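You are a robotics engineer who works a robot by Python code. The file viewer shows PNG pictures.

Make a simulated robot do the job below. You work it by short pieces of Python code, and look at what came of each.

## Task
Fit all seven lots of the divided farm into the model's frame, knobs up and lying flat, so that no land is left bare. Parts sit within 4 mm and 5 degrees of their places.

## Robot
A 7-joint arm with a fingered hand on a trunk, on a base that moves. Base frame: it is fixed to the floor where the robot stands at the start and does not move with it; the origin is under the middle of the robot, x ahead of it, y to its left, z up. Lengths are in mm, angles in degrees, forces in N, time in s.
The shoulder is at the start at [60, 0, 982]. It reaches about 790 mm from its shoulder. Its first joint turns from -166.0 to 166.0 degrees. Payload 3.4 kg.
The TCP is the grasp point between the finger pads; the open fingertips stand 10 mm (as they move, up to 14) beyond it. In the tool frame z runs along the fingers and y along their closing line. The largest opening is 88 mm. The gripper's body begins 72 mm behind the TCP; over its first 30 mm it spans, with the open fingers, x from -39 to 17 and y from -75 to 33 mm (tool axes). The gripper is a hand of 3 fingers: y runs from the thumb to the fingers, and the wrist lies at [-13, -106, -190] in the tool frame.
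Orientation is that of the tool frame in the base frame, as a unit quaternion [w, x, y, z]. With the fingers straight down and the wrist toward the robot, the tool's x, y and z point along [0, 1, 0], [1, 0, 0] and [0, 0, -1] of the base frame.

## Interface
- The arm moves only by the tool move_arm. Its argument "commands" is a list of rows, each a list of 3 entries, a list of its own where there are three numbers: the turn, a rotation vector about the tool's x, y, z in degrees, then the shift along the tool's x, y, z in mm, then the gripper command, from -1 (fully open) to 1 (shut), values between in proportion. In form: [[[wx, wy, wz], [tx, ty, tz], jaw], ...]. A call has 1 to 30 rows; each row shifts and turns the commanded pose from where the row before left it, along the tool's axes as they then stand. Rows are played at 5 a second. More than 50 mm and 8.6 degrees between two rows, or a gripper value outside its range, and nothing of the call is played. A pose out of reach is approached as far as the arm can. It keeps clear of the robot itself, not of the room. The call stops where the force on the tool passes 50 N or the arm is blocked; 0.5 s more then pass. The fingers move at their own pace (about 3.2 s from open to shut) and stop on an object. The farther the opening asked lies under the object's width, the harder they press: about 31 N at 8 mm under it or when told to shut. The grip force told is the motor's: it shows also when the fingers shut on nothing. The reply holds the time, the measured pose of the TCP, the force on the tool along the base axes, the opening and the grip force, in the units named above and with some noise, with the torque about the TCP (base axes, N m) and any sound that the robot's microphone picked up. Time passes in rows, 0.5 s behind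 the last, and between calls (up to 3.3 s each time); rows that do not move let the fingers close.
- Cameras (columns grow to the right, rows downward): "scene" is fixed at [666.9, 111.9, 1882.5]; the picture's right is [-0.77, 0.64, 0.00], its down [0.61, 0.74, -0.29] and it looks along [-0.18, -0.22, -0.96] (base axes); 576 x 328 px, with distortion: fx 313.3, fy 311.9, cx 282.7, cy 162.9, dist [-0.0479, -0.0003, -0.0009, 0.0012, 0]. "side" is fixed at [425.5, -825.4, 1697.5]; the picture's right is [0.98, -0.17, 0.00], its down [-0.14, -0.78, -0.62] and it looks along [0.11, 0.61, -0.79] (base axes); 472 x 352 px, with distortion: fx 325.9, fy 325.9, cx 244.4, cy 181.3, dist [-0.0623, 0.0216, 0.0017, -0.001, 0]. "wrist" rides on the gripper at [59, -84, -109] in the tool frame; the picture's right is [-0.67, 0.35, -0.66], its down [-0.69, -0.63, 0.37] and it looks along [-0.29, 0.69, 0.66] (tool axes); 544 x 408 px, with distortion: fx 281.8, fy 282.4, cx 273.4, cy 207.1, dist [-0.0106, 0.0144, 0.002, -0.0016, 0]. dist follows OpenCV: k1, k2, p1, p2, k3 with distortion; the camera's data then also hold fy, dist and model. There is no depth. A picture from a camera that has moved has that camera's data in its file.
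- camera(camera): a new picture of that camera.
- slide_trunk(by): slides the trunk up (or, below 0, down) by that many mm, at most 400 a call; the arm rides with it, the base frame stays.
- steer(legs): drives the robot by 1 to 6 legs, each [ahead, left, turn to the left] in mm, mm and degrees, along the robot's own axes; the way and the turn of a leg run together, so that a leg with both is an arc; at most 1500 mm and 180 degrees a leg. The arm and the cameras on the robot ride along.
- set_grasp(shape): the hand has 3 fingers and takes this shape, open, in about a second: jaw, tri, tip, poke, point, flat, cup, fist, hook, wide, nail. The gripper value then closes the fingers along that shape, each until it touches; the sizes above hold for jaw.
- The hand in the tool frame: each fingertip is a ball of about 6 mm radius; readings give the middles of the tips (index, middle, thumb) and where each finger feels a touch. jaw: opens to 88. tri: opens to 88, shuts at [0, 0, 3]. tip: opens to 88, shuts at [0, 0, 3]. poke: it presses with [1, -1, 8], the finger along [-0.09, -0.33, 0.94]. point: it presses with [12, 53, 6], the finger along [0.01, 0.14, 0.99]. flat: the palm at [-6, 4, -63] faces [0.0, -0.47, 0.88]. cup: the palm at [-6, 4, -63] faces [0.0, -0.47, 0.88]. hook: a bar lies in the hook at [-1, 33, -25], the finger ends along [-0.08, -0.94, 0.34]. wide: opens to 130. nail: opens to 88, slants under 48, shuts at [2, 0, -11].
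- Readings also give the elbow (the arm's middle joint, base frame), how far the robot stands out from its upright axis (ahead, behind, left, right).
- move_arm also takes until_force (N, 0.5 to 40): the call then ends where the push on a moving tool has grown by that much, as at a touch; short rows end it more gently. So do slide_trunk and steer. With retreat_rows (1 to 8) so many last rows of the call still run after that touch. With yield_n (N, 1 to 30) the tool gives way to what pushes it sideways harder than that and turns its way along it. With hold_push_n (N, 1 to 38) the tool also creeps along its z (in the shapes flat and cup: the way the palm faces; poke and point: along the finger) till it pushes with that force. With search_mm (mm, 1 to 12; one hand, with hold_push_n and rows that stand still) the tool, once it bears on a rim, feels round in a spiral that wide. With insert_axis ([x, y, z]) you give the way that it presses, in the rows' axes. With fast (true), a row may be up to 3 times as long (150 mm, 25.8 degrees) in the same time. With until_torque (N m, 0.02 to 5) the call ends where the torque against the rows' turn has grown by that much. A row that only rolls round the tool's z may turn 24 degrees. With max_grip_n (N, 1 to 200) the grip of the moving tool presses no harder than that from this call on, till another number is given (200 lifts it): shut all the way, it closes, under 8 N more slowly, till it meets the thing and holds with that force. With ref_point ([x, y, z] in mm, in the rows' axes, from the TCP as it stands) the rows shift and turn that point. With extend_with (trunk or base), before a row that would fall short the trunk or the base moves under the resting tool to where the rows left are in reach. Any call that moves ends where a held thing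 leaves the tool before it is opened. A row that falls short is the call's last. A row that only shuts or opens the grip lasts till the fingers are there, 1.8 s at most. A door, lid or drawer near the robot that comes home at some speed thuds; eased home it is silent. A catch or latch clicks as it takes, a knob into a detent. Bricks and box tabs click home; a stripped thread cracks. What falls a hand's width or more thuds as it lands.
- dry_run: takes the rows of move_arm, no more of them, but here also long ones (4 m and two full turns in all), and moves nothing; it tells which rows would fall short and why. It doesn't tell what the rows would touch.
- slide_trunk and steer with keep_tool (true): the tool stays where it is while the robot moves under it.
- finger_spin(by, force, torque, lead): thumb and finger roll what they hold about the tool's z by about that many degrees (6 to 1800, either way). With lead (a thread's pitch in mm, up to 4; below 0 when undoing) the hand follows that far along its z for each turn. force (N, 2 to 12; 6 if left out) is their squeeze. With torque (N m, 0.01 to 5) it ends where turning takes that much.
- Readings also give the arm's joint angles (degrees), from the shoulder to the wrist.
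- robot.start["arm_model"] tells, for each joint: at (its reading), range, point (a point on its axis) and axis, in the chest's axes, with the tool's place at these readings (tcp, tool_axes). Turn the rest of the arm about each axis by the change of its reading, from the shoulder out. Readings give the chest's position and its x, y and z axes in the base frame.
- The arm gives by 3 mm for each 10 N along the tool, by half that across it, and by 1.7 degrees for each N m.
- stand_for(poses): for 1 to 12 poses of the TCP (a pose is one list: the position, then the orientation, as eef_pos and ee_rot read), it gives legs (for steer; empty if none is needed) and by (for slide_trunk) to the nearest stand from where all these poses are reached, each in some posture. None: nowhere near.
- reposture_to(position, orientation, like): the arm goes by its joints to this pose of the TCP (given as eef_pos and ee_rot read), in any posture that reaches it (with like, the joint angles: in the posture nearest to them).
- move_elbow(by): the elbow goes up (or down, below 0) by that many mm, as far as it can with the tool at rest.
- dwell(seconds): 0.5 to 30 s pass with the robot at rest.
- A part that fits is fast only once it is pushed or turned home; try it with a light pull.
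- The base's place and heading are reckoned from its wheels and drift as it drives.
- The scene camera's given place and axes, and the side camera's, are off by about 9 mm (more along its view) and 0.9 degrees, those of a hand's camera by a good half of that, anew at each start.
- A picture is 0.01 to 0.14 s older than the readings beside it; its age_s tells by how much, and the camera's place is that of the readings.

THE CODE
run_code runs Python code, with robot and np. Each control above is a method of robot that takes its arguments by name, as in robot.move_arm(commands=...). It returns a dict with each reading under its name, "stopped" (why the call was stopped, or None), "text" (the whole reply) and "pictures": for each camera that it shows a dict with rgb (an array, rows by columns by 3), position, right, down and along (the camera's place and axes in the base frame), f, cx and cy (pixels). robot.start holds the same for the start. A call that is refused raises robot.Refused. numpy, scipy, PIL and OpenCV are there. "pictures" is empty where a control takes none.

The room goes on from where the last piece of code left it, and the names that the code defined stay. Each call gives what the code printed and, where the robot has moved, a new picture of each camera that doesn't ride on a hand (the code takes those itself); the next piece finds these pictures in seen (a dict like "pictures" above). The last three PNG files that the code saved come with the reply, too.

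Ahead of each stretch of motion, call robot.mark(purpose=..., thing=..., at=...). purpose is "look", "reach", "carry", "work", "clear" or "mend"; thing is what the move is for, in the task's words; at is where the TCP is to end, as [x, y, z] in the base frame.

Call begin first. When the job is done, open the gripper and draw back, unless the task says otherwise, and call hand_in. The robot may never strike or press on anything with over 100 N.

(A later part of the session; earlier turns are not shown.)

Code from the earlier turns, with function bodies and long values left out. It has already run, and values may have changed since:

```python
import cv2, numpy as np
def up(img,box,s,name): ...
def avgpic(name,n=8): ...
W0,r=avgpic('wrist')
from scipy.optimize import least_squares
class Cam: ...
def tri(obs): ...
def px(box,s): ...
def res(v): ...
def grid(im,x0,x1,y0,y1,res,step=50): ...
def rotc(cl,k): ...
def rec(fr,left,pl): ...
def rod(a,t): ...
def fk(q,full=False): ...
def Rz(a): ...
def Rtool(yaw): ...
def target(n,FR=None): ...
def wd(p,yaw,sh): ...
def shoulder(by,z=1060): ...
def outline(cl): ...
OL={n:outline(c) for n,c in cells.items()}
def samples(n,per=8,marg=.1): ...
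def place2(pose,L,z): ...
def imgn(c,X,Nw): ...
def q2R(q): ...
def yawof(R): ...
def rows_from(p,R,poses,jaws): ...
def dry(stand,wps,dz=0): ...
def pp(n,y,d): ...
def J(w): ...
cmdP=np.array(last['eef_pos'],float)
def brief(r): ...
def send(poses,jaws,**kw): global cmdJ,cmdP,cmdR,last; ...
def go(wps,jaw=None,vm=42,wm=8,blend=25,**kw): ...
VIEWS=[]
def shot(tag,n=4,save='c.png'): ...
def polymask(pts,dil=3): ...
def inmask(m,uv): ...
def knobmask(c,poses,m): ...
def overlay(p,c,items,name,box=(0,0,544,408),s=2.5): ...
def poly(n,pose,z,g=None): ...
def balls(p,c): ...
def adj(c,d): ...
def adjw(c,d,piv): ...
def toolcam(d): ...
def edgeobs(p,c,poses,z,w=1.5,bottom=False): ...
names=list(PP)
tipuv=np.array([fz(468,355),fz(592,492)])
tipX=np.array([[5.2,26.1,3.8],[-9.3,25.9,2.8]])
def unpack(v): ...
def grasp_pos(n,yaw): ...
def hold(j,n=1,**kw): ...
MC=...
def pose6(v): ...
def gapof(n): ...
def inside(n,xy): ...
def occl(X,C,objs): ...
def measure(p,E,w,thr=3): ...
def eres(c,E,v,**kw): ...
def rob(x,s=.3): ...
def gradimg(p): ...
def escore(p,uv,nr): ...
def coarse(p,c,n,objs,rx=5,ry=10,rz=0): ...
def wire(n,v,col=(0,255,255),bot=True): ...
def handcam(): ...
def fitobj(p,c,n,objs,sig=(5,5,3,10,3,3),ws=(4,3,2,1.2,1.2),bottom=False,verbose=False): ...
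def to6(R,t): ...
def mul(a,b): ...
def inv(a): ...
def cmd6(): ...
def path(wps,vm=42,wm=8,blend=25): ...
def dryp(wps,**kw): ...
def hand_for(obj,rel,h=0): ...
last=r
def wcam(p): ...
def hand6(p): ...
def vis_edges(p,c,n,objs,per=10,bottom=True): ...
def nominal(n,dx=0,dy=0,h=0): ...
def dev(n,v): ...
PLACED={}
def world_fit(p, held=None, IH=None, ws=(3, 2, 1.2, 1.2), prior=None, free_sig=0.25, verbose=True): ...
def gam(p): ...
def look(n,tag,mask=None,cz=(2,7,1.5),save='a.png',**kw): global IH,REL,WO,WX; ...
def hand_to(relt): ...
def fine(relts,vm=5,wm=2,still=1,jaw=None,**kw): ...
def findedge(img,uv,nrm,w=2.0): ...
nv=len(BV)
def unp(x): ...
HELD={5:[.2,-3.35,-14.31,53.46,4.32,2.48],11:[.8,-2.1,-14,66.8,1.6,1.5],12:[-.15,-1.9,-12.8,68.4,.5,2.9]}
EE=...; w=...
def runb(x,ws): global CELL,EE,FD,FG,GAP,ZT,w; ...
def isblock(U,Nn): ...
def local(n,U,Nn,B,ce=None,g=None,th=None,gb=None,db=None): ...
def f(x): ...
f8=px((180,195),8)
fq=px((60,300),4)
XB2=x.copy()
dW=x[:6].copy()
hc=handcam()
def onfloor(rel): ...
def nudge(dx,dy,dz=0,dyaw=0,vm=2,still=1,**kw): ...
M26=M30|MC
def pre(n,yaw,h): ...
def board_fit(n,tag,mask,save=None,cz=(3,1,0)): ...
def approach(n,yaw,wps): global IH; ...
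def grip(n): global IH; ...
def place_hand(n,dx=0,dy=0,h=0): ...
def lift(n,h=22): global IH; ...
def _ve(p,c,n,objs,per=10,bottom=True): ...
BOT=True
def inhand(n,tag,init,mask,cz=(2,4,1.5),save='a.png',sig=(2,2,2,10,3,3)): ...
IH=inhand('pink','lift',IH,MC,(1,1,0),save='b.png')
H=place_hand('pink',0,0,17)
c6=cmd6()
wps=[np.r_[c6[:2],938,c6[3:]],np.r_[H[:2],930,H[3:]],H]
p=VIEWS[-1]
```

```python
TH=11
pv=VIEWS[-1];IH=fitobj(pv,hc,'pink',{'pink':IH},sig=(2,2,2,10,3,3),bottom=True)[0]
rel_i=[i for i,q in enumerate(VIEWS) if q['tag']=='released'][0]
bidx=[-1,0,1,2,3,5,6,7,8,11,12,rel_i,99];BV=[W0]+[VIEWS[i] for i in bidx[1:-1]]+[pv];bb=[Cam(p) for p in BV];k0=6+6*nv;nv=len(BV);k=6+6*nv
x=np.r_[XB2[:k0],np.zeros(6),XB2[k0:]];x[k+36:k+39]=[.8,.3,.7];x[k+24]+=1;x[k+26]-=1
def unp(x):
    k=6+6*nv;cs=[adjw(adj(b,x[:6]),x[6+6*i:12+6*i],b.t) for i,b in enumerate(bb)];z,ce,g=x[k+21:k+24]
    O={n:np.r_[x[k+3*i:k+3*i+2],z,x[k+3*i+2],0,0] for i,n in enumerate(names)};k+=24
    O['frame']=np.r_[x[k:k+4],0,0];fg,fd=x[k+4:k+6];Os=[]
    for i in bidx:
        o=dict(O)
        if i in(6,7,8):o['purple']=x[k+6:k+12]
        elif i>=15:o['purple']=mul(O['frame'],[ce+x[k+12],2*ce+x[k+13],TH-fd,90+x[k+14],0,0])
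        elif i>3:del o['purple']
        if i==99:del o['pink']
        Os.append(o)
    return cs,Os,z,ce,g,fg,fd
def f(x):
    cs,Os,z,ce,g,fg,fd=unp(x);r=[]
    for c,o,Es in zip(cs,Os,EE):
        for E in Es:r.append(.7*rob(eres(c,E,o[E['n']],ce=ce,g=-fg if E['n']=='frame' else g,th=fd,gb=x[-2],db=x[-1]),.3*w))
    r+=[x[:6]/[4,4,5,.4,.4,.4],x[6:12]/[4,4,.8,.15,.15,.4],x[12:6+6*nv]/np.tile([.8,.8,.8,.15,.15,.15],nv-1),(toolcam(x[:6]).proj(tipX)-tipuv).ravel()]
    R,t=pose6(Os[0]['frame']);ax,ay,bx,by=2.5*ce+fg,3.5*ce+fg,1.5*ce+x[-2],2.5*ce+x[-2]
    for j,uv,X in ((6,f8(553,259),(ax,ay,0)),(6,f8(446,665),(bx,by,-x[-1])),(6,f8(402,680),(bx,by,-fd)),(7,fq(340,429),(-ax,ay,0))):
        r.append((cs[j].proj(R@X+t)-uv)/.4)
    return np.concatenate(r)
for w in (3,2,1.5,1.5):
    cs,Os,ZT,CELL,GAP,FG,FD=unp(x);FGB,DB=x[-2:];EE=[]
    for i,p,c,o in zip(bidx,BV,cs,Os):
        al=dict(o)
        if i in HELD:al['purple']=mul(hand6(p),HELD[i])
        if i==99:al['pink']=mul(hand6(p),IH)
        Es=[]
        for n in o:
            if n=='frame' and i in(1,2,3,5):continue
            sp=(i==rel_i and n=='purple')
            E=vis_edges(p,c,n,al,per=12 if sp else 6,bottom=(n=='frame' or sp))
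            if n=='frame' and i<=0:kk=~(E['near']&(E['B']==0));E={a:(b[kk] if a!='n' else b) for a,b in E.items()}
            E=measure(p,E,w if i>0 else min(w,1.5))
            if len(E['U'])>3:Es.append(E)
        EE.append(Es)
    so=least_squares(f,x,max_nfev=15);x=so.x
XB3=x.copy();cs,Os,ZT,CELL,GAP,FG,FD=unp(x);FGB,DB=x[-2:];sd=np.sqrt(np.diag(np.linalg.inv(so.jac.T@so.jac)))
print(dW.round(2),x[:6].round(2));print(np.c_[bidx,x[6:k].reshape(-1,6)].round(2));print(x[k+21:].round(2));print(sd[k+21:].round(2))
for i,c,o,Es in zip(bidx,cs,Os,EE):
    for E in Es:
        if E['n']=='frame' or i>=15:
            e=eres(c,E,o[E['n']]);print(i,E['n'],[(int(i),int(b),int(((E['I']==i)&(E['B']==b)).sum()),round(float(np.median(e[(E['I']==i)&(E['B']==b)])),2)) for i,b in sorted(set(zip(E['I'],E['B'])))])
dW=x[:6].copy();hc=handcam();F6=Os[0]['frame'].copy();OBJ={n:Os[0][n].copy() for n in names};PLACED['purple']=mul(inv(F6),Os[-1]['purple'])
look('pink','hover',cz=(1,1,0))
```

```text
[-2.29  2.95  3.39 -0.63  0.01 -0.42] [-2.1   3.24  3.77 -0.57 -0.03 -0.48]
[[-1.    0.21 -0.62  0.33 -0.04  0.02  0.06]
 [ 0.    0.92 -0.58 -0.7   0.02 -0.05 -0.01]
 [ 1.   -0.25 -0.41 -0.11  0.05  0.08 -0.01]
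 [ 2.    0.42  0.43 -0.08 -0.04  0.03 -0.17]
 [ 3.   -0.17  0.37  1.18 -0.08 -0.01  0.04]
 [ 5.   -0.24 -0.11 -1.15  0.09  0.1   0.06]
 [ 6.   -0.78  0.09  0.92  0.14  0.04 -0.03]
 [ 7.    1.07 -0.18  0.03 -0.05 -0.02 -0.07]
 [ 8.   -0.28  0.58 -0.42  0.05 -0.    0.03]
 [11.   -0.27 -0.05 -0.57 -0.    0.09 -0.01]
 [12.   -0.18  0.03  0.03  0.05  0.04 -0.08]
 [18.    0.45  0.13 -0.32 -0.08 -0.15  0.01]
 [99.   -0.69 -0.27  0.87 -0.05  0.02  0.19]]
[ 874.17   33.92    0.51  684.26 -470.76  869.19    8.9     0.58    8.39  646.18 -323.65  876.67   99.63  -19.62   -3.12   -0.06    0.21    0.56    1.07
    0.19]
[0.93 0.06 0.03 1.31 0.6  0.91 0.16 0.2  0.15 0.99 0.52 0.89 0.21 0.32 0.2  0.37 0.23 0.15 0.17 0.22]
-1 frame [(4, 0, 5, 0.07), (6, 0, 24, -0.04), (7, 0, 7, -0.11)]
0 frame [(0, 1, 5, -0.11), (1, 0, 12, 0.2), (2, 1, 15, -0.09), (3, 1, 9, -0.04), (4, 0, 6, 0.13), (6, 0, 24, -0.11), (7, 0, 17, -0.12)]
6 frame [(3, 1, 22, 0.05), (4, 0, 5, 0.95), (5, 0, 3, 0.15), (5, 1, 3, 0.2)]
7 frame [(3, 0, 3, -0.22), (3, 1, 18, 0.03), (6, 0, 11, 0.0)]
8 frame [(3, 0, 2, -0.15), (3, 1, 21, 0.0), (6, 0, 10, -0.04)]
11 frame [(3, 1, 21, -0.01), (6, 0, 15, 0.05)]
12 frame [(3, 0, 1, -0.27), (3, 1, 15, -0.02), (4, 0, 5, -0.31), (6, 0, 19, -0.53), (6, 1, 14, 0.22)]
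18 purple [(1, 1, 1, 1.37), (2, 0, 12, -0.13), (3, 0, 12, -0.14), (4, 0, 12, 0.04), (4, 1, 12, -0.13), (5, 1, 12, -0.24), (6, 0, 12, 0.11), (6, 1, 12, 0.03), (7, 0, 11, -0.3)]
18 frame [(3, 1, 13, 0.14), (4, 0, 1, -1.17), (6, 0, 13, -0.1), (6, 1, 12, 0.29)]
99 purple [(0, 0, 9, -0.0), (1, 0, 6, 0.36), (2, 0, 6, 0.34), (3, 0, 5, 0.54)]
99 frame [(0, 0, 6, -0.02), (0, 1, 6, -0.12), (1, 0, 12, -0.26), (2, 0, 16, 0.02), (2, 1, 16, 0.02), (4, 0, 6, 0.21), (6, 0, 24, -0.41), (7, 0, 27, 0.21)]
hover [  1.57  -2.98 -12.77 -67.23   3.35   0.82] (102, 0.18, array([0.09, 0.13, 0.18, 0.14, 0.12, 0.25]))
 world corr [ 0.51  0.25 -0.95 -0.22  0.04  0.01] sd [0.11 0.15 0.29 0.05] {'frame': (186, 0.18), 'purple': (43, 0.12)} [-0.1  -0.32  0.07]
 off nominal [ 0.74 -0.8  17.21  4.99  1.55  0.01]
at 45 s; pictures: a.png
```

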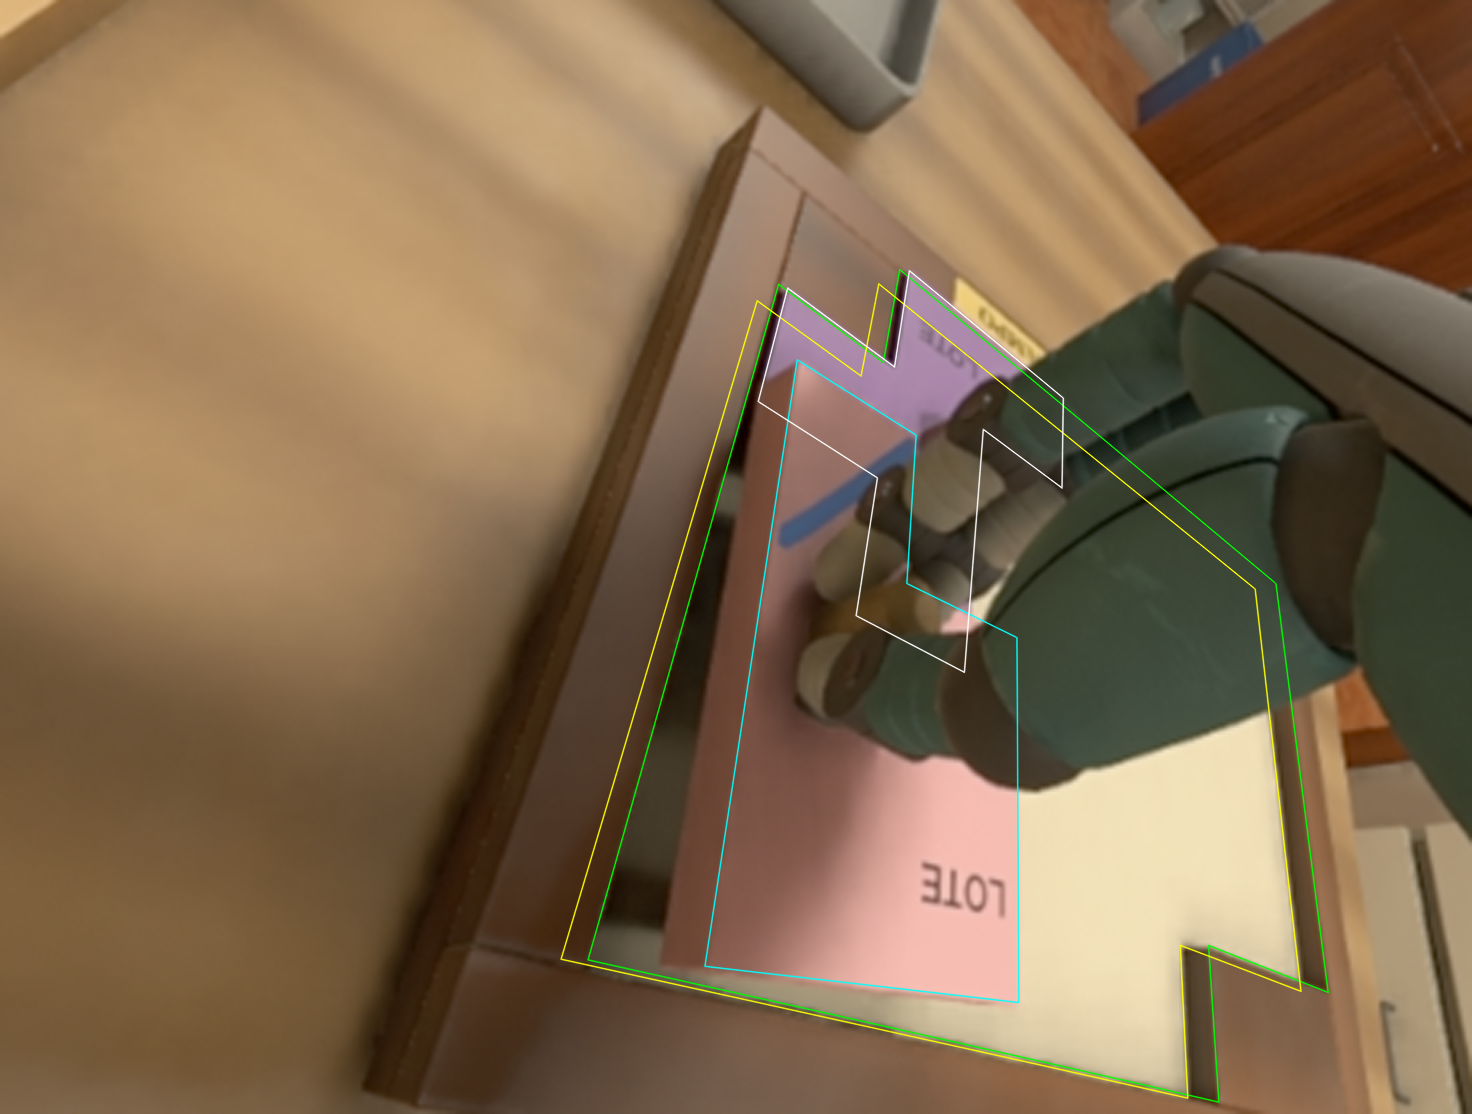

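```python
def poly2(n,v):
    P,N=OL[n]
    if n=='frame':return local(n,P,N,np.ones(len(P)))[:,:2]
    R,t=pose6(v);return (local(n,P,N,np.ones(len(P)))@R.T+t)[:,:2]
def dense(Q,s=4):return np.vstack([np.linspace(Q[i],Q[(i+1)%len(Q)],int(np.linalg.norm(Q[i]-Q[(i+1)%len(Q)])/s)+2) for i in range(len(Q))])
def sdist(pts,Q):
    c=(Q*1).astype(np.float32).reshape(-1,1,2);return np.array([cv2.pointPolygonTest(c,(float(a),float(b)),True) for a,b in pts])
def cur_placed():return {k:mul(inv(WO['frame']),WO[k]) for k in PLACED if k in WO}
def clear(n,v,pl):
    Q=poly2(n,v);D=dense(Q,8);o={'frame':sdist(D,poly2('frame',None)).min()}
    for k,u in pl.items():
        if k!=n:K=poly2(k,u);o[k]=min((-sdist(D,K)).min(),(-sdist(K,Q)).min())
    return o
from scipy.optimize import minimize
def best(n,pl,cap=2.5):
    Ks=[poly2(k,u) for k,u in pl.items() if k!=n];Fp=poly2('frame',None)
    def cost(z):
        Q=poly2(n,nominal(n,z[0],z[1])+[0,0,0,z[2],0,0]);D=dense(Q,17)
        d=np.concatenate([sdist(D,Fp)]+[-sdist(D,K) for K in Ks]+[-sdist(K,Q) for K in Ks])
        return np.log(np.exp(-6*d).sum()+8*np.exp(-6*cap))/6+.002*(z@z)
    z=minimize(cost,np.zeros(3),method='Powell').x
    print(' best',z.round(2),{k:round(float(c),2) for k,c in clear(n,nominal(n,z[0],z[1])+[0,0,0,z[2],0,0],pl).items() if c<8});return z
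def at(n,z,h):return nominal(n,z[0],z[1],h)+[0,0,0,z[2],0,0]
def report(n):
    c=clear(n,REL,cur_placed());print(' clearance',{k:round(float(v),2) for k,v in c.items() if v<8});return min(c.values())
Z=best('pink',cur_placed())
r=fine([at('pink',Z,12.5)],vm=4,wm=3,still=2)
look('pink','hover2');report('pink')
```

```text
best [-0.32 -0.18  0.29] {'frame': 0.69, 'purple': 0.72}
t 46.6 pos [632.0, -370.0, 896.2] yaw -13.87 tilt [ 0.16 -3.37] F [-0.4, -0.6, 0.1] M [0.02, 0.01, 0.01] w 5.4 3.4 stop None q [17.5, 32.3, -26.1, 108.3, 82.4, 20.3, -90.7]
   cmd [ 632.32 -371.89  895.63  -13.85   -3.64    0.05] cam-cmd [-0.3  1.9  0.6] [-0.48, -0.17, -0.23]
hover2 [  0.75  -2.46 -12.23 -71.9    3.94   0.02] (98, 0.11, array([0.07, 0.13, 0.2 , 0.14, 0.12, 0.26]))
 world corr [ 0.2  -1.19 -0.17  0.06 -0.03 -0.16] sd [0.14 0.16 0.29 0.05] {'frame': (142, 0.11), 'purple': (50, 0.11)} [-0.14 -0.5  -0.02]
 off nominal [-0.47  1.07 11.61 -4.52  0.28 -1.  ]
 clearance {'frame': -3.94, 'purple': -1.31}
at 47 s; pictures: scene, side, a.png
```

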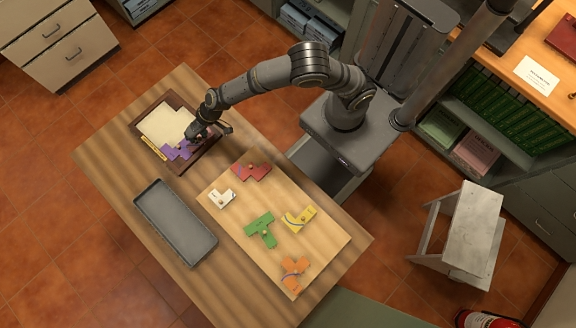

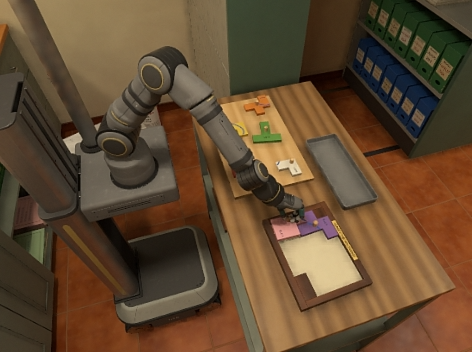

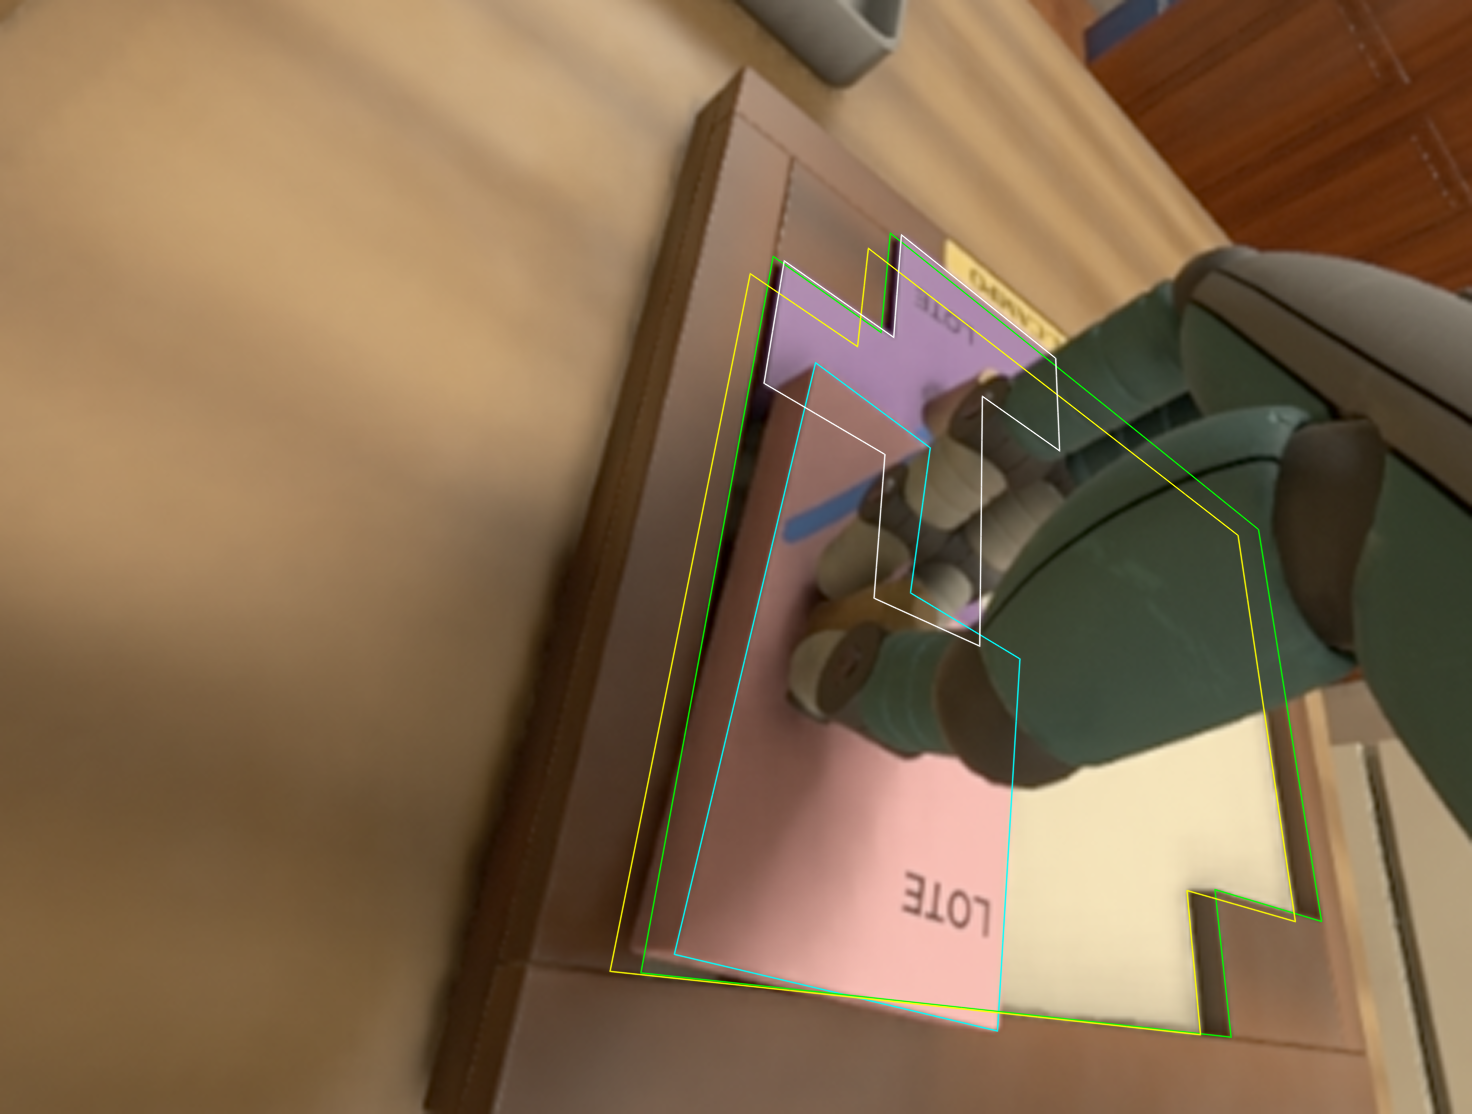

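```python
def T(n,dx,dy,h,tx=0,ty=0,yaw=0):
    # dx,dy,h refer to the underside below the knob
    v=nominal(n,dx,dy,h)+[0,0,-TH,yaw,tx,ty];R,t=pose6(v);v[:3]=t+R@[0,0,TH];return v
IH[3]=-70.5
r=fine([T('pink',2.5,-3,12,0,-2),T('pink',2.5,-3,10.5,0,-6),T('pink',-1.8,1.6,10.5,0,-6)],vm=3,wm=3,still=1)
look('pink','corner');report('pink');print(dev('pink',mul(REL,[0,0,-TH,0,0,0])+[0,0,TH,0,0,0]).round(2))
```

```text
t 48.3 pos [629.5, -371.8, 894.1] yaw -11.36 tilt [ 5.31 -3.05] F [1.2, 0.2, -0.5] M [0.02, -0.03, 0.0] w 6.1 3.7 stop None q [23.1, 31.0, -22.0, 111.9, 99.9, 23.5, -112.4]
   cmd [ 628.56 -371.85  894.42  -10.89   -3.2    -5.14] cam-cmd [ 0.9  0.1 -0.3] None
corner [  1.28  -2.88 -12.71 -69.54   3.57  -0.86] (95, 0.2, array([0.09, 0.13, 0.18, 0.13, 0.12, 0.24]))
 world corr [-1.31  1.54  2.7   0.08 -0.23  0.16] sd [0.14 0.17 0.28 0.06] {'frame': (144, 0.11), 'purple': (45, 0.15)} [0.1  0.08 0.02]
 off nominal [-1.63 -2.49  9.15  0.51 -0.57 -7.07]
 clearance {'frame': 1.07, 'purple': -1.21}
[-0.28 -2.6   9.23  0.51 -0.57 -7.07]
at 48 s; pictures: scene, side, a.png
```

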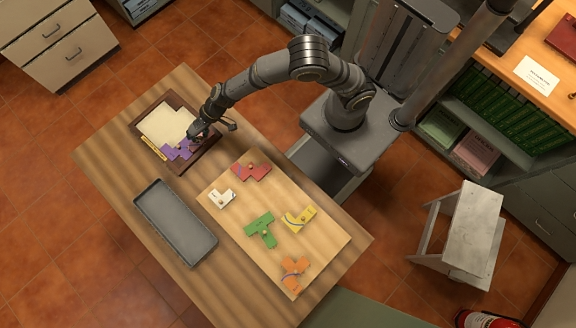

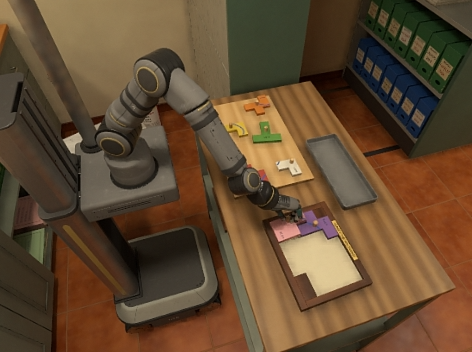

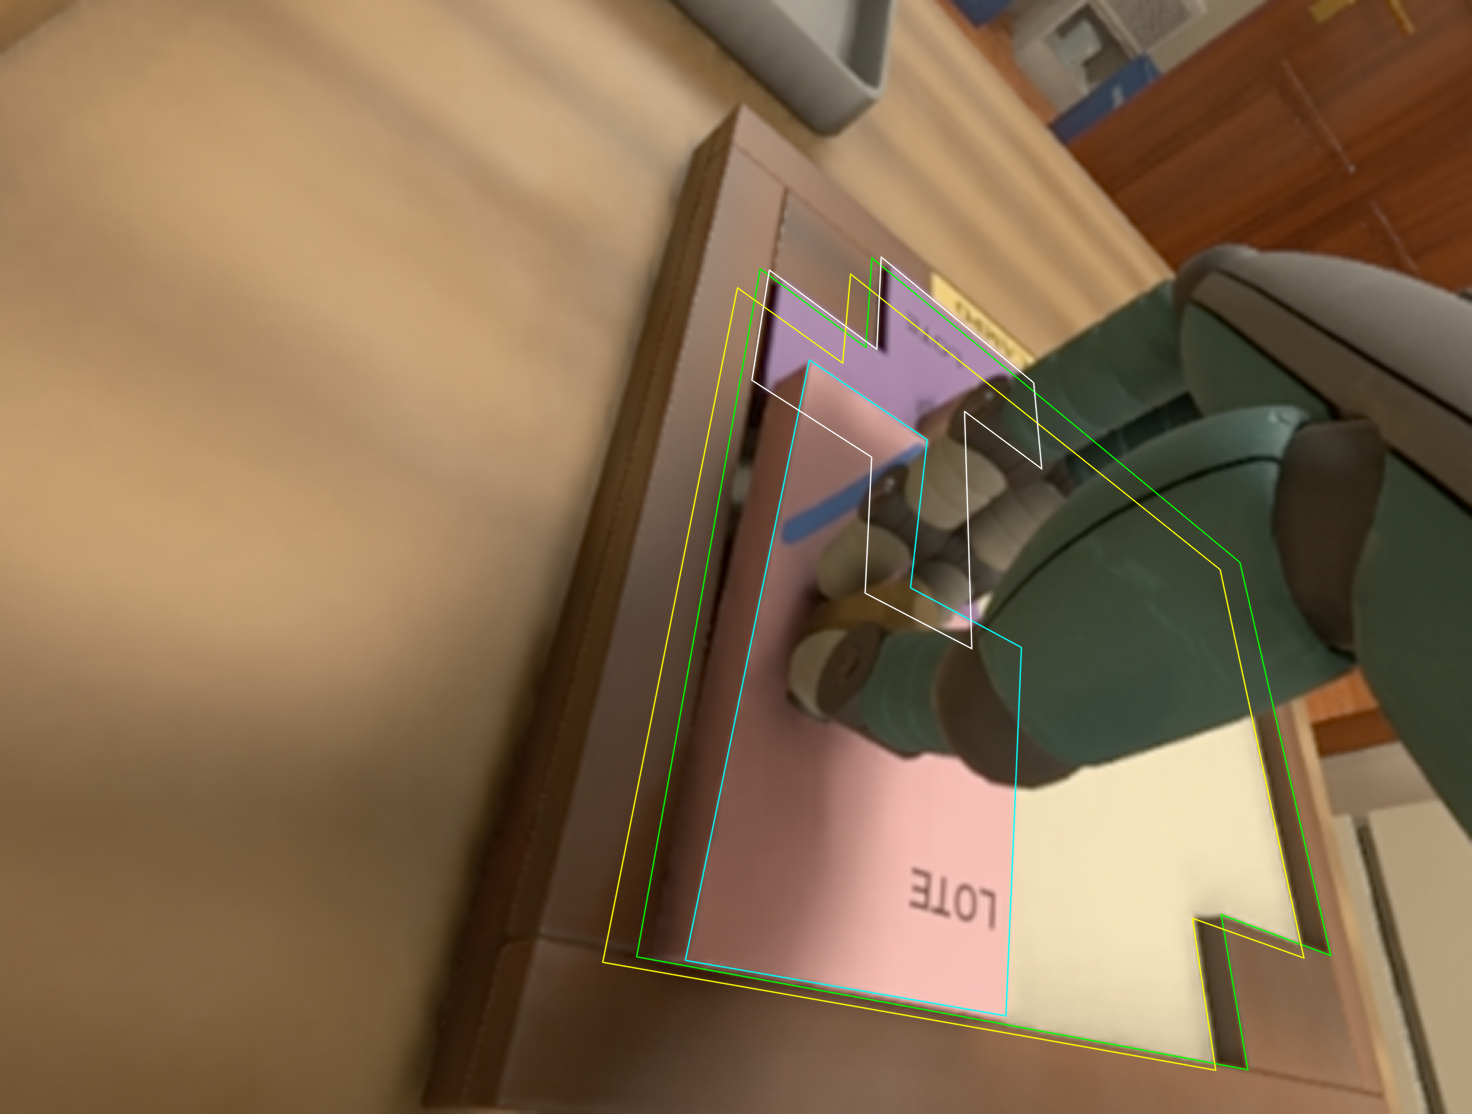

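```python
def world_fit(p,held=None,IH=None,ws=(1.8,1.2,1.2),rng=3,free_sig=.25,verbose=True,nst=4,ryaw=0):
    H0=hand6(p);FH0=mul(inv(H0),F6);pl=[k for k in PLACED if k!=held]
    def un(x):
        FH=mul(x[:6],FH0);o={'frame':FH}
        for i,n in enumerate(pl):o[n]=mul(FH,PLACED[n]+np.r_[x[6+3*i:8+3*i],0,x[8+3*i],0,0])
        return o
    def edges(x):
        o=un(x);al=dict(o)
        if held:al[held]=IH
        return o,[vis_edges(p,hc,n,al,bottom=(n=='frame')) for n in o]
    x=np.zeros(6+3*len(pl));o,Es=edges(x);X=np.vstack([local(E['n'],E['U'],E['N'],E['B'])@pose6(o[E['n']])[0].T+o[E['n']][:3] for E in Es]);nr=np.vstack([E['nr'] for E in Es])
    g=np.arange(-rng,rng+.1,.75);D=np.array([(a,b,z,y) for a in g for b in g for z in(-1.5,-.75,0,.75,1.5) for y in np.arange(-ryaw,ryaw+.01,.3)])
    s=np.array([escore(p,hc.proj(X@Rz(d[3]).T+d[:3]),nr) for d in D]);st=[]
    for i in np.argsort(-s):
        if all(np.linalg.norm(D[i]-d)>1.3 for d in st):st.append(D[i])
        if len(st)>=nst:break
    R=[]
    for d in st:
        x=np.zeros(6+3*len(pl));x[:4]=d
        for w in ws:
            o,Es=edges(x);Es=[measure(p,E,w) for E in Es];Es=[E for E in Es if len(E['U'])]
            def f(x):
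                o=un(x);return np.concatenate([.6*rob(eres(hc,E,o[E['n']]),.3*w) for E in Es]+[x[:6]/[rng/2,rng/2,.8,.2+ryaw,.2,.2],x[6:]/free_sig])
            so=least_squares(f,x,max_nfev=12);x=so.x
        o=un(x);sc=sum((np.exp(-.5*(eres(hc,E,o[E['n']])/.4)**2)*np.sqrt(np.minimum(E['g'],25))).sum() for E in Es);R.append((sc,x,Es,so))
    sc,x,Es,so=max(R,key=lambda a:a[0]);o=un(x);sd=np.sqrt(np.diag(np.linalg.inv(so.jac.T@so.jac)))
    if verbose:print(' world corr',x[:6].round(2),'sd',sd[:4].round(2),{E['n']:(len(E['U']),round(float(np.median(np.abs(eres(hc,E,o[E['n']])))),2)) for E in Es},x[6:].round(2),[int(a[0]) for a in R])
    return o,x
def report(n):
    c=clear(n,REL,cur_placed());print(' underside',dev(n,mul(REL,[0,0,-TH,0,0,0])+[0,0,TH,0,0,0]).round(2),'clearance',{k:round(float(v),2) for k,v in c.items() if v<8});return min(c.values())
look('pink','corner',cz=(1,1,0));report('pink')
```

```text
corner [  1.27  -2.89 -12.7  -69.53   3.57  -0.86] (95, 0.21, array([0.09, 0.13, 0.18, 0.13, 0.12, 0.24]))
 world corr [-0.62 -1.31  1.91  0.18  0.09 -0.19] sd [0.13 0.15 0.26 0.06] {'frame': (173, 0.14), 'purple': (45, 0.17)} [ 0.04 -0.49 -0.17] [855, 855, 882, 763]
 off nominal [-1.48  0.42  9.78  0.38 -0.76 -6.63]
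 underside [-0.21  0.28  9.85  0.38 -0.76 -6.63] clearance {'frame': 0.45, 'purple': 1.11}
at 48 s; pictures: a.png
```

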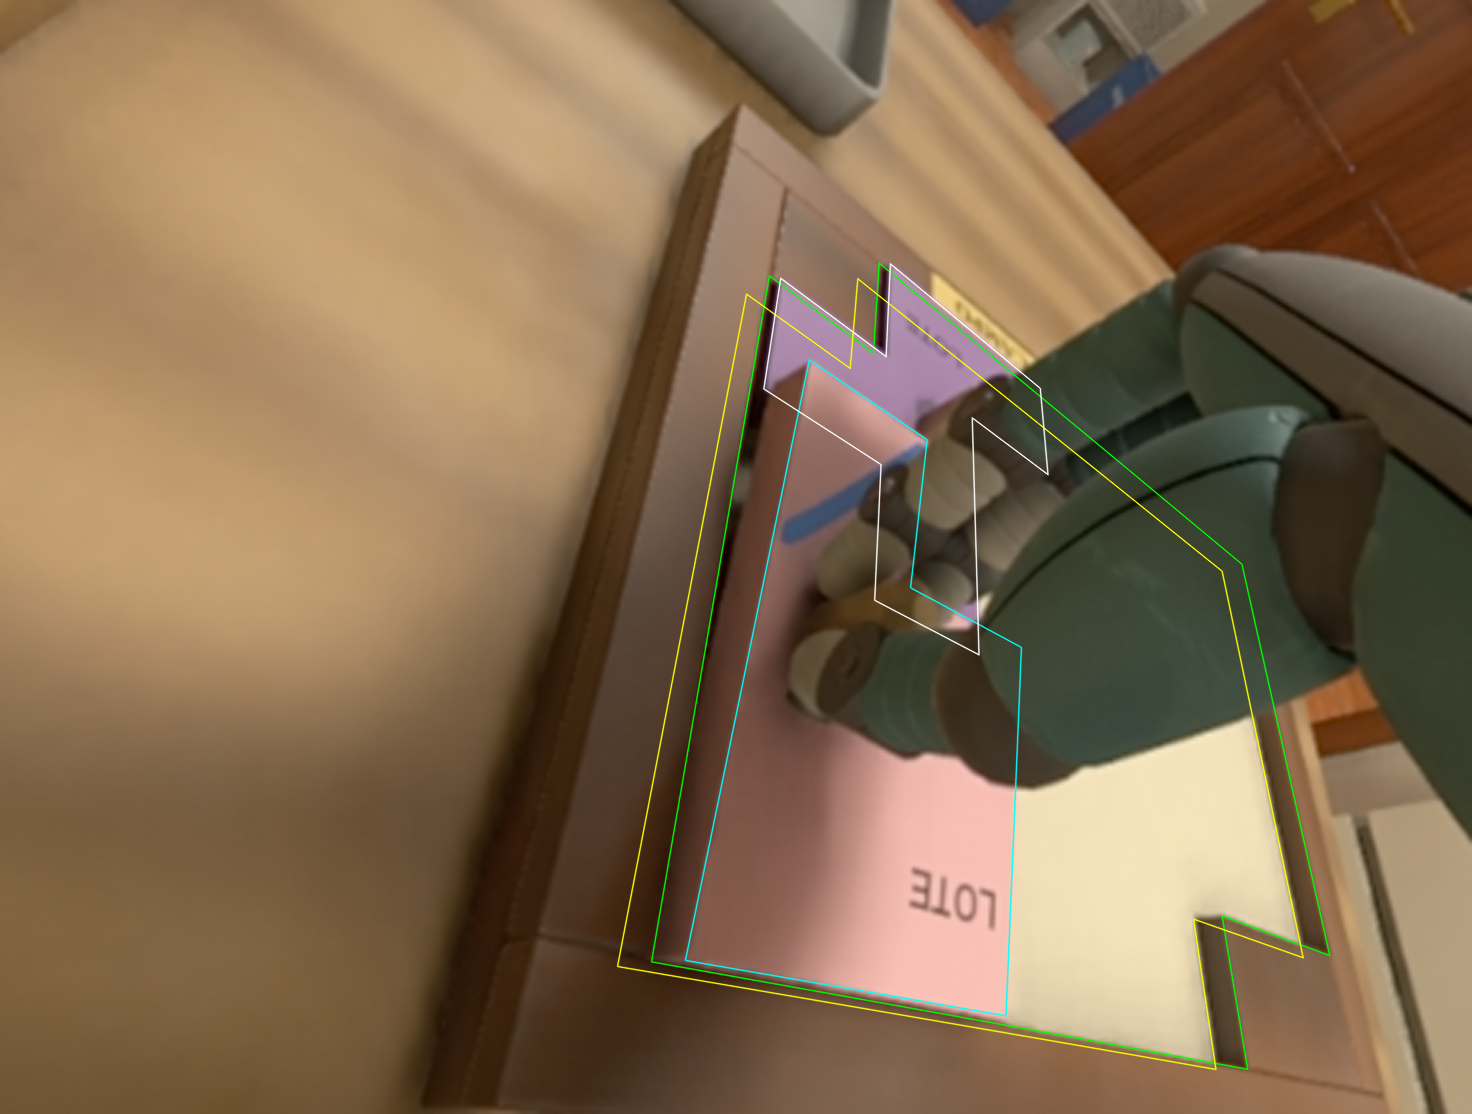

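```python
PLACED['purple']=PLACED['purple']+[0,-.4,0,0,0,0]
r=fine([T('pink',-.3,.3,5,0,-2,.2),T('pink',-.3,.3,-.3,0,0,.2)],vm=3,wm=2.5,still=1,until_force=5)
look('pink','down');report('pink')
```

```text
t 50.1 pos [632.1, -371.0, 886.6] yaw -10.98 tilt [-1.2  -3.22] F [1.8, -0.6, 1.1] M [0.03, -0.03, -0.01] w 5.9 4.9 stop None q [19.0, 34.1, -25.1, 106.9, 80.1, 22.0, -91.1]
   cmd [ 631.2  -371.74  884.45  -10.89   -3.53    1.54] cam-cmd [0.9 0.7 2.2] None
down [  2.25  -3.72 -13.2  -69.79   2.48  -0.24] (74, 0.12, array([0.09, 0.16, 0.2 , 0.13, 0.13, 0.27]))
 world corr [ 0.06 -0.43 -0.98 -0.23 -0.1   0.15] sd [0.19 0.16 0.27 0.07] {'frame': (159, 0.13), 'purple': (56, 0.08)} [-0.18 -0.24  0.14] [882, 879, 899, 859]
 off nominal [-1.75 -0.14  0.88  0.58 -0.66  0.6 ]
 underside [-1.86 -0.26  0.88  0.58 -0.66  0.6 ] clearance {'frame': -0.93, 'purple': 1.93}
at 50 s; pictures: scene, side, a.png
```

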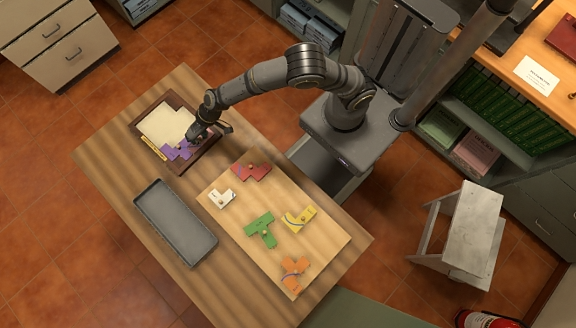

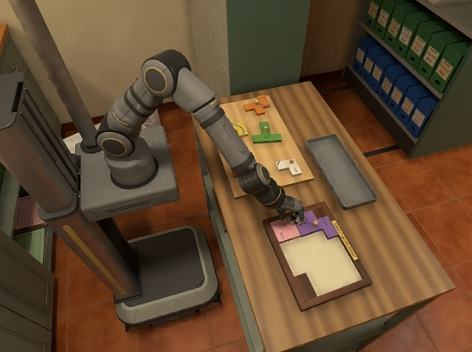

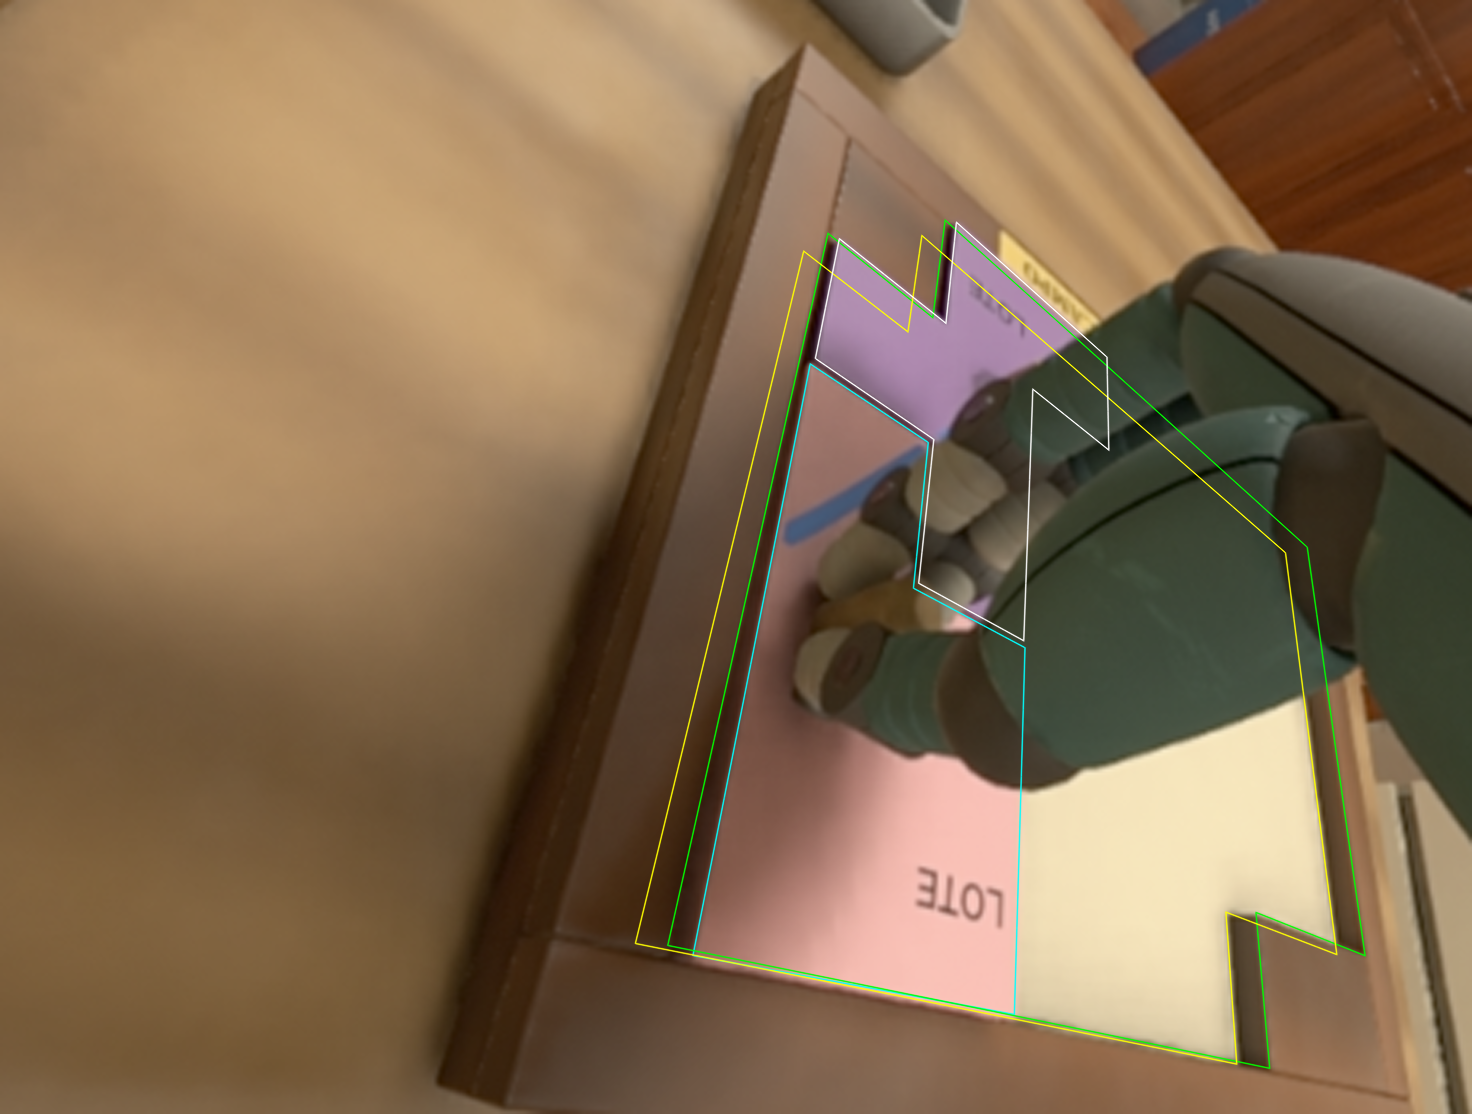

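```python
r=nudge(.6,1.6,-.5,still=0)
def release(n):
    global BOT
    robot.mark(purpose='clear',thing=n+' lot',at=(cmdP+[0,0,45]).tolist())
    r=hold(J(26),1);BOT=False
    look(n,'released',mask=M26,cz=(1.5,2,0));BOT=True;PLACED[n]=onfloor(REL)
    o,x=world_fit(VIEWS[-1],free_sig=.6)
    for k in PLACED:print(k,dev(k,mul(inv(o['frame']),o[k])).round(2))
    PLACED[n]=mul(inv(o['frame']),o[n])
release('pink')
def leave():c6=cmd6();return np.r_[c6[:2],c6[2]+55,c6[3:]]
t=mul(F6,nominal('yellow'));print(t)
for y in (110,120,130,140):
    wps=[leave(),pre('yellow',y,55),pre('yellow',y,22)];yp=y+t[3]-OBJ['yellow'][3]
    print(y,yp);dryp(wps+[pre('yellow',y,0),pre('yellow',y,55),(t[0],t[1],940,yp),(t[0],t[1],885,yp)])
```

```text
t 50.9 pos [632.5, -370.1, 884.3] yaw -10.98 tilt [-1.2  -3.22] F [0.1, -0.4, 1.5] M [0.0, -0.03, 0.0] w 6.8 4.8 stop None q [19.0, 34.2, -24.9, 106.9, 80.4, 21.8, -91.4]
   meas-cmd [ 1.  -0.   0.4] None
t 52.6 pos [632.7, -369.6, 883.8] yaw -10.98 tilt [-1.2  -3.22] F [0.3, -0.4, 1.1] M [-0.02, -0.01, -0.01] w 28.8 0.0 stop None q [18.9, 34.2, -24.8, 107.0, 80.4, 21.7, -91.4]
released [  2.54  -4.66 -13.04 -70.49   3.07  -0.22] (46, 0.08, array([1.56, 0.46, 1.16, 0.64, 0.51, 1.  ]))
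 world corr [-0.59 -1.23  0.   -0.03  0.13 -0.01] sd [0.1  0.16 0.26 0.04] {'frame': (166, 0.12), 'purple': (47, 0.15)} [ 0.01 -0.31 -0.05] [798, 905, 776, 898]
 off nominal [-0.01 -0.05 -0.59 -0.4  -0.25  0.51]
 world corr [-0.64 -1.08  0.26 -0.02  0.16  0.03] sd [0.1  0.18 0.3  0.04] {'frame': (169, 0.1), 'purple': (47, 0.14), 'pink': (46, 0.1)} [-0.19 -0.44  0.02  0.83 -0.06  0.33] [1030, 1124, 1014, 1033]
purple [-0.25 -0.63 -0.    0.58  0.    0.  ]
pink [ 0.52  0.38  0.   -0.08  0.    0.  ]
[ 699.99444858 -571.28487877  871.80122082 -171.10328286    0.            0.        ]
110 -67.31208739223084
22 every row is in reach
120 -57.312087392230836
23 every row is in reach
130 -47.312087392230836
23 every row is in reach
140 -37.312087392230836
24 every row is in reach
at 53 s; pictures: scene, side, a.png
```

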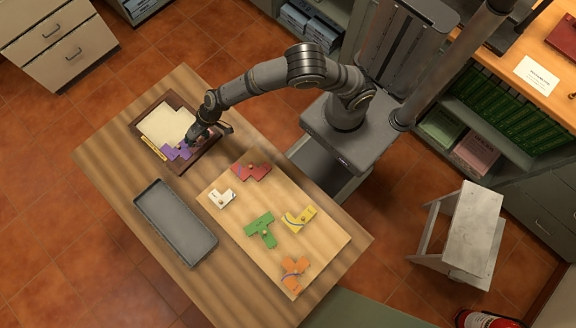

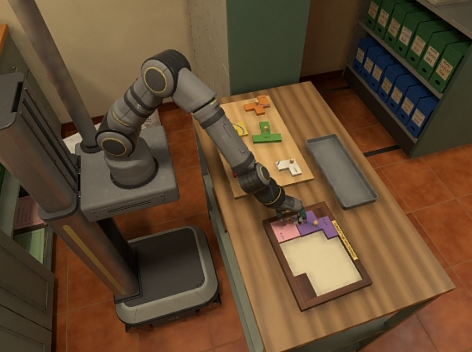

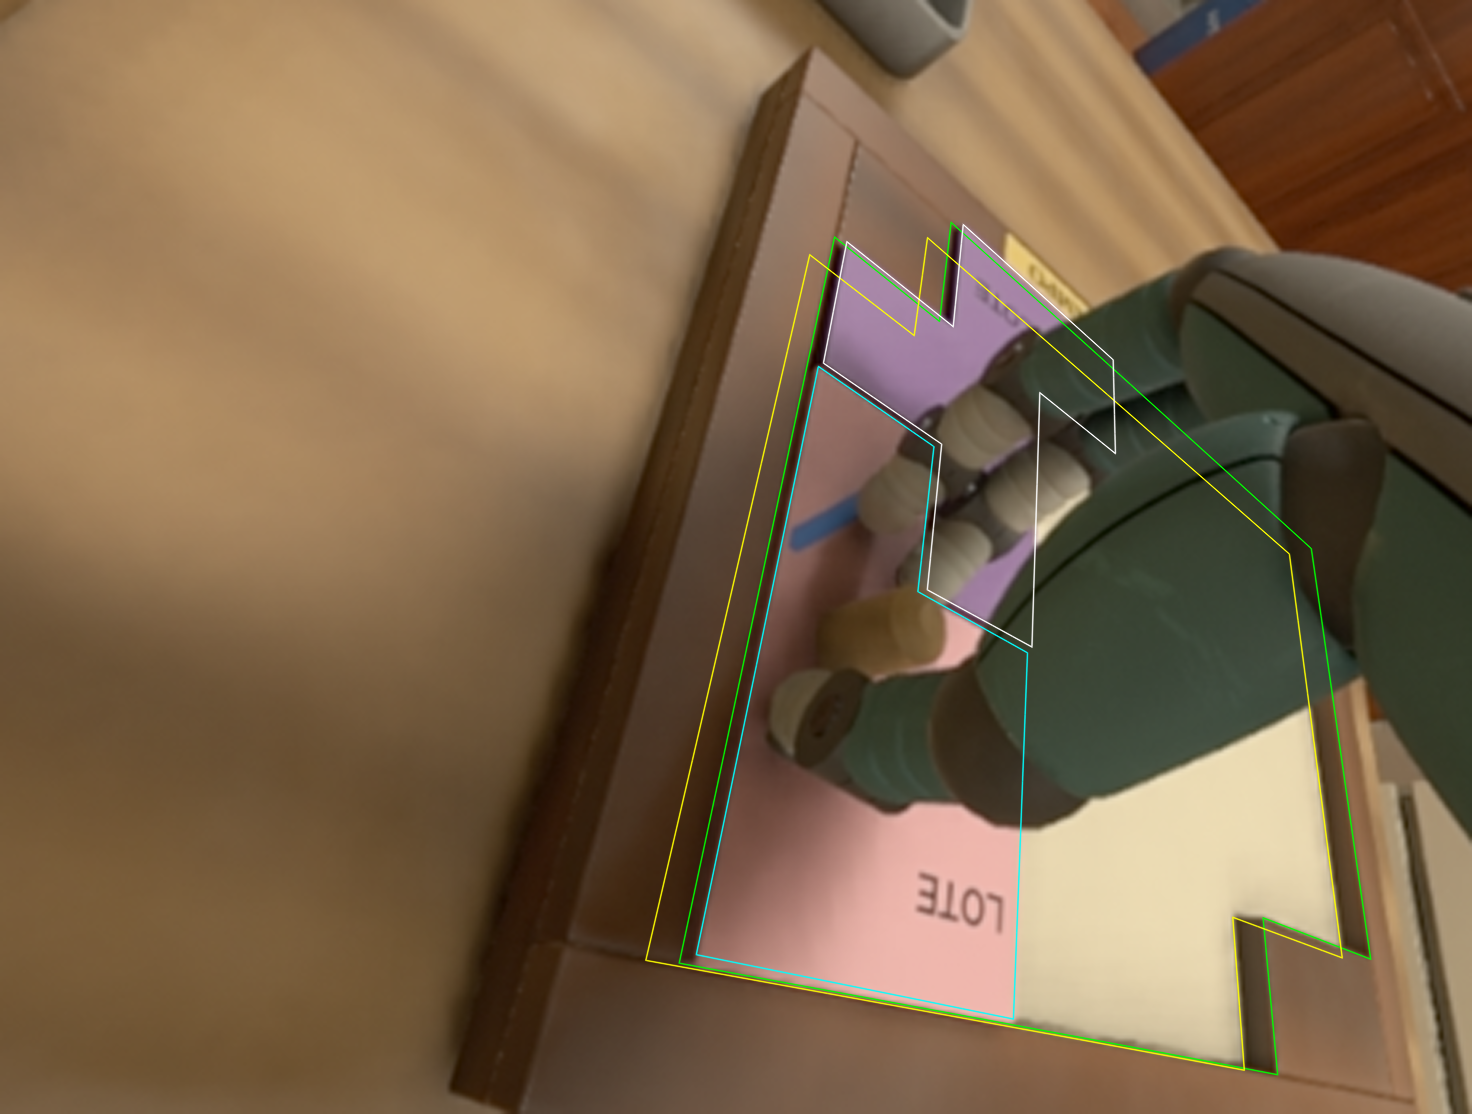

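```python
PLACED['pink']=nominal('pink',-.3,.4);PLACED['purple']=nominal('purple',-.1,-.5)+[0,0,0,.58,0,0]
KH=np.array([2.0,-2.0,-12.3])
wps=[leave(),pre('orange',-35,55),pre('orange',-35,22)]
if dryp(wps+[pre('orange',-35,0)]):
    ok=approach('orange',-35,wps)
    if ok and np.abs(IH[:2]-KH[:2]).max()<.9 and abs(IH[2]-KH[2])<1.3:grip('orange');print(last['fingertips'])
```

```text
17 every row is in reach
t 57.2 pos [656.2, 162.0, 911.2] yaw -35.08 tilt [0.05 0.15] F [-0.3, -0.2, 0.3] M [0.01, 0.04, -0.01] w 28.7 0.1 stop None q [-75.9, 76.0, -76.8, 73.7, 41.9, 58.3, 57.9]
pre_orange exp [ -0.66  -3.02 -38.15  41.3 ] got [ -0.36  -3.93 -37.27  41.39  -0.16   0.08] (87, 0.11, array([0.1 , 0.06, 0.14, 0.09, 0.15, 0.13]))
t 58.6 pos [652.0, 162.9, 886.2] yaw -35.08 tilt [0.15 0.21] F [0.2, -0.2, -0.8] M [0.0, -0.05, -0.01] w 28.7 0.1 stop None q [-76.3, 77.9, -75.0, 74.8, 42.6, 55.8, 59.1]
at_orange exp [  1.33  -2.75 -12.67  41.21] got [  1.68  -1.87 -12.7   41.22  -0.23   0.18] (77, 0.08, array([0.09, 0.06, 0.1 , 0.09, 0.14, 0.12]))
t 60.1 pos [651.8, 163.0, 886.0] yaw -35.08 tilt [0.05 0.15] F [0.3, 0.6, 0.4] M [0.01, 0.0, 0.0] w 5.7 4.5 stop None q [-76.3, 77.9, -74.9, 74.8, 42.6, 55.8, 59.1]
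grip_orange [  1.72  -0.88 -12.44  40.86  -0.04   0.4 ] (84, 0.09, array([0.11, 0.06, 0.12, 0.11, 0.17, 0.15]))
[[5.3, 9.5, 3.7], [-9.7, 6.0, 3.8], [1.2, -10.7, 1.9]]
at 60 s; pictures: scene, side, a.png, b.png
```

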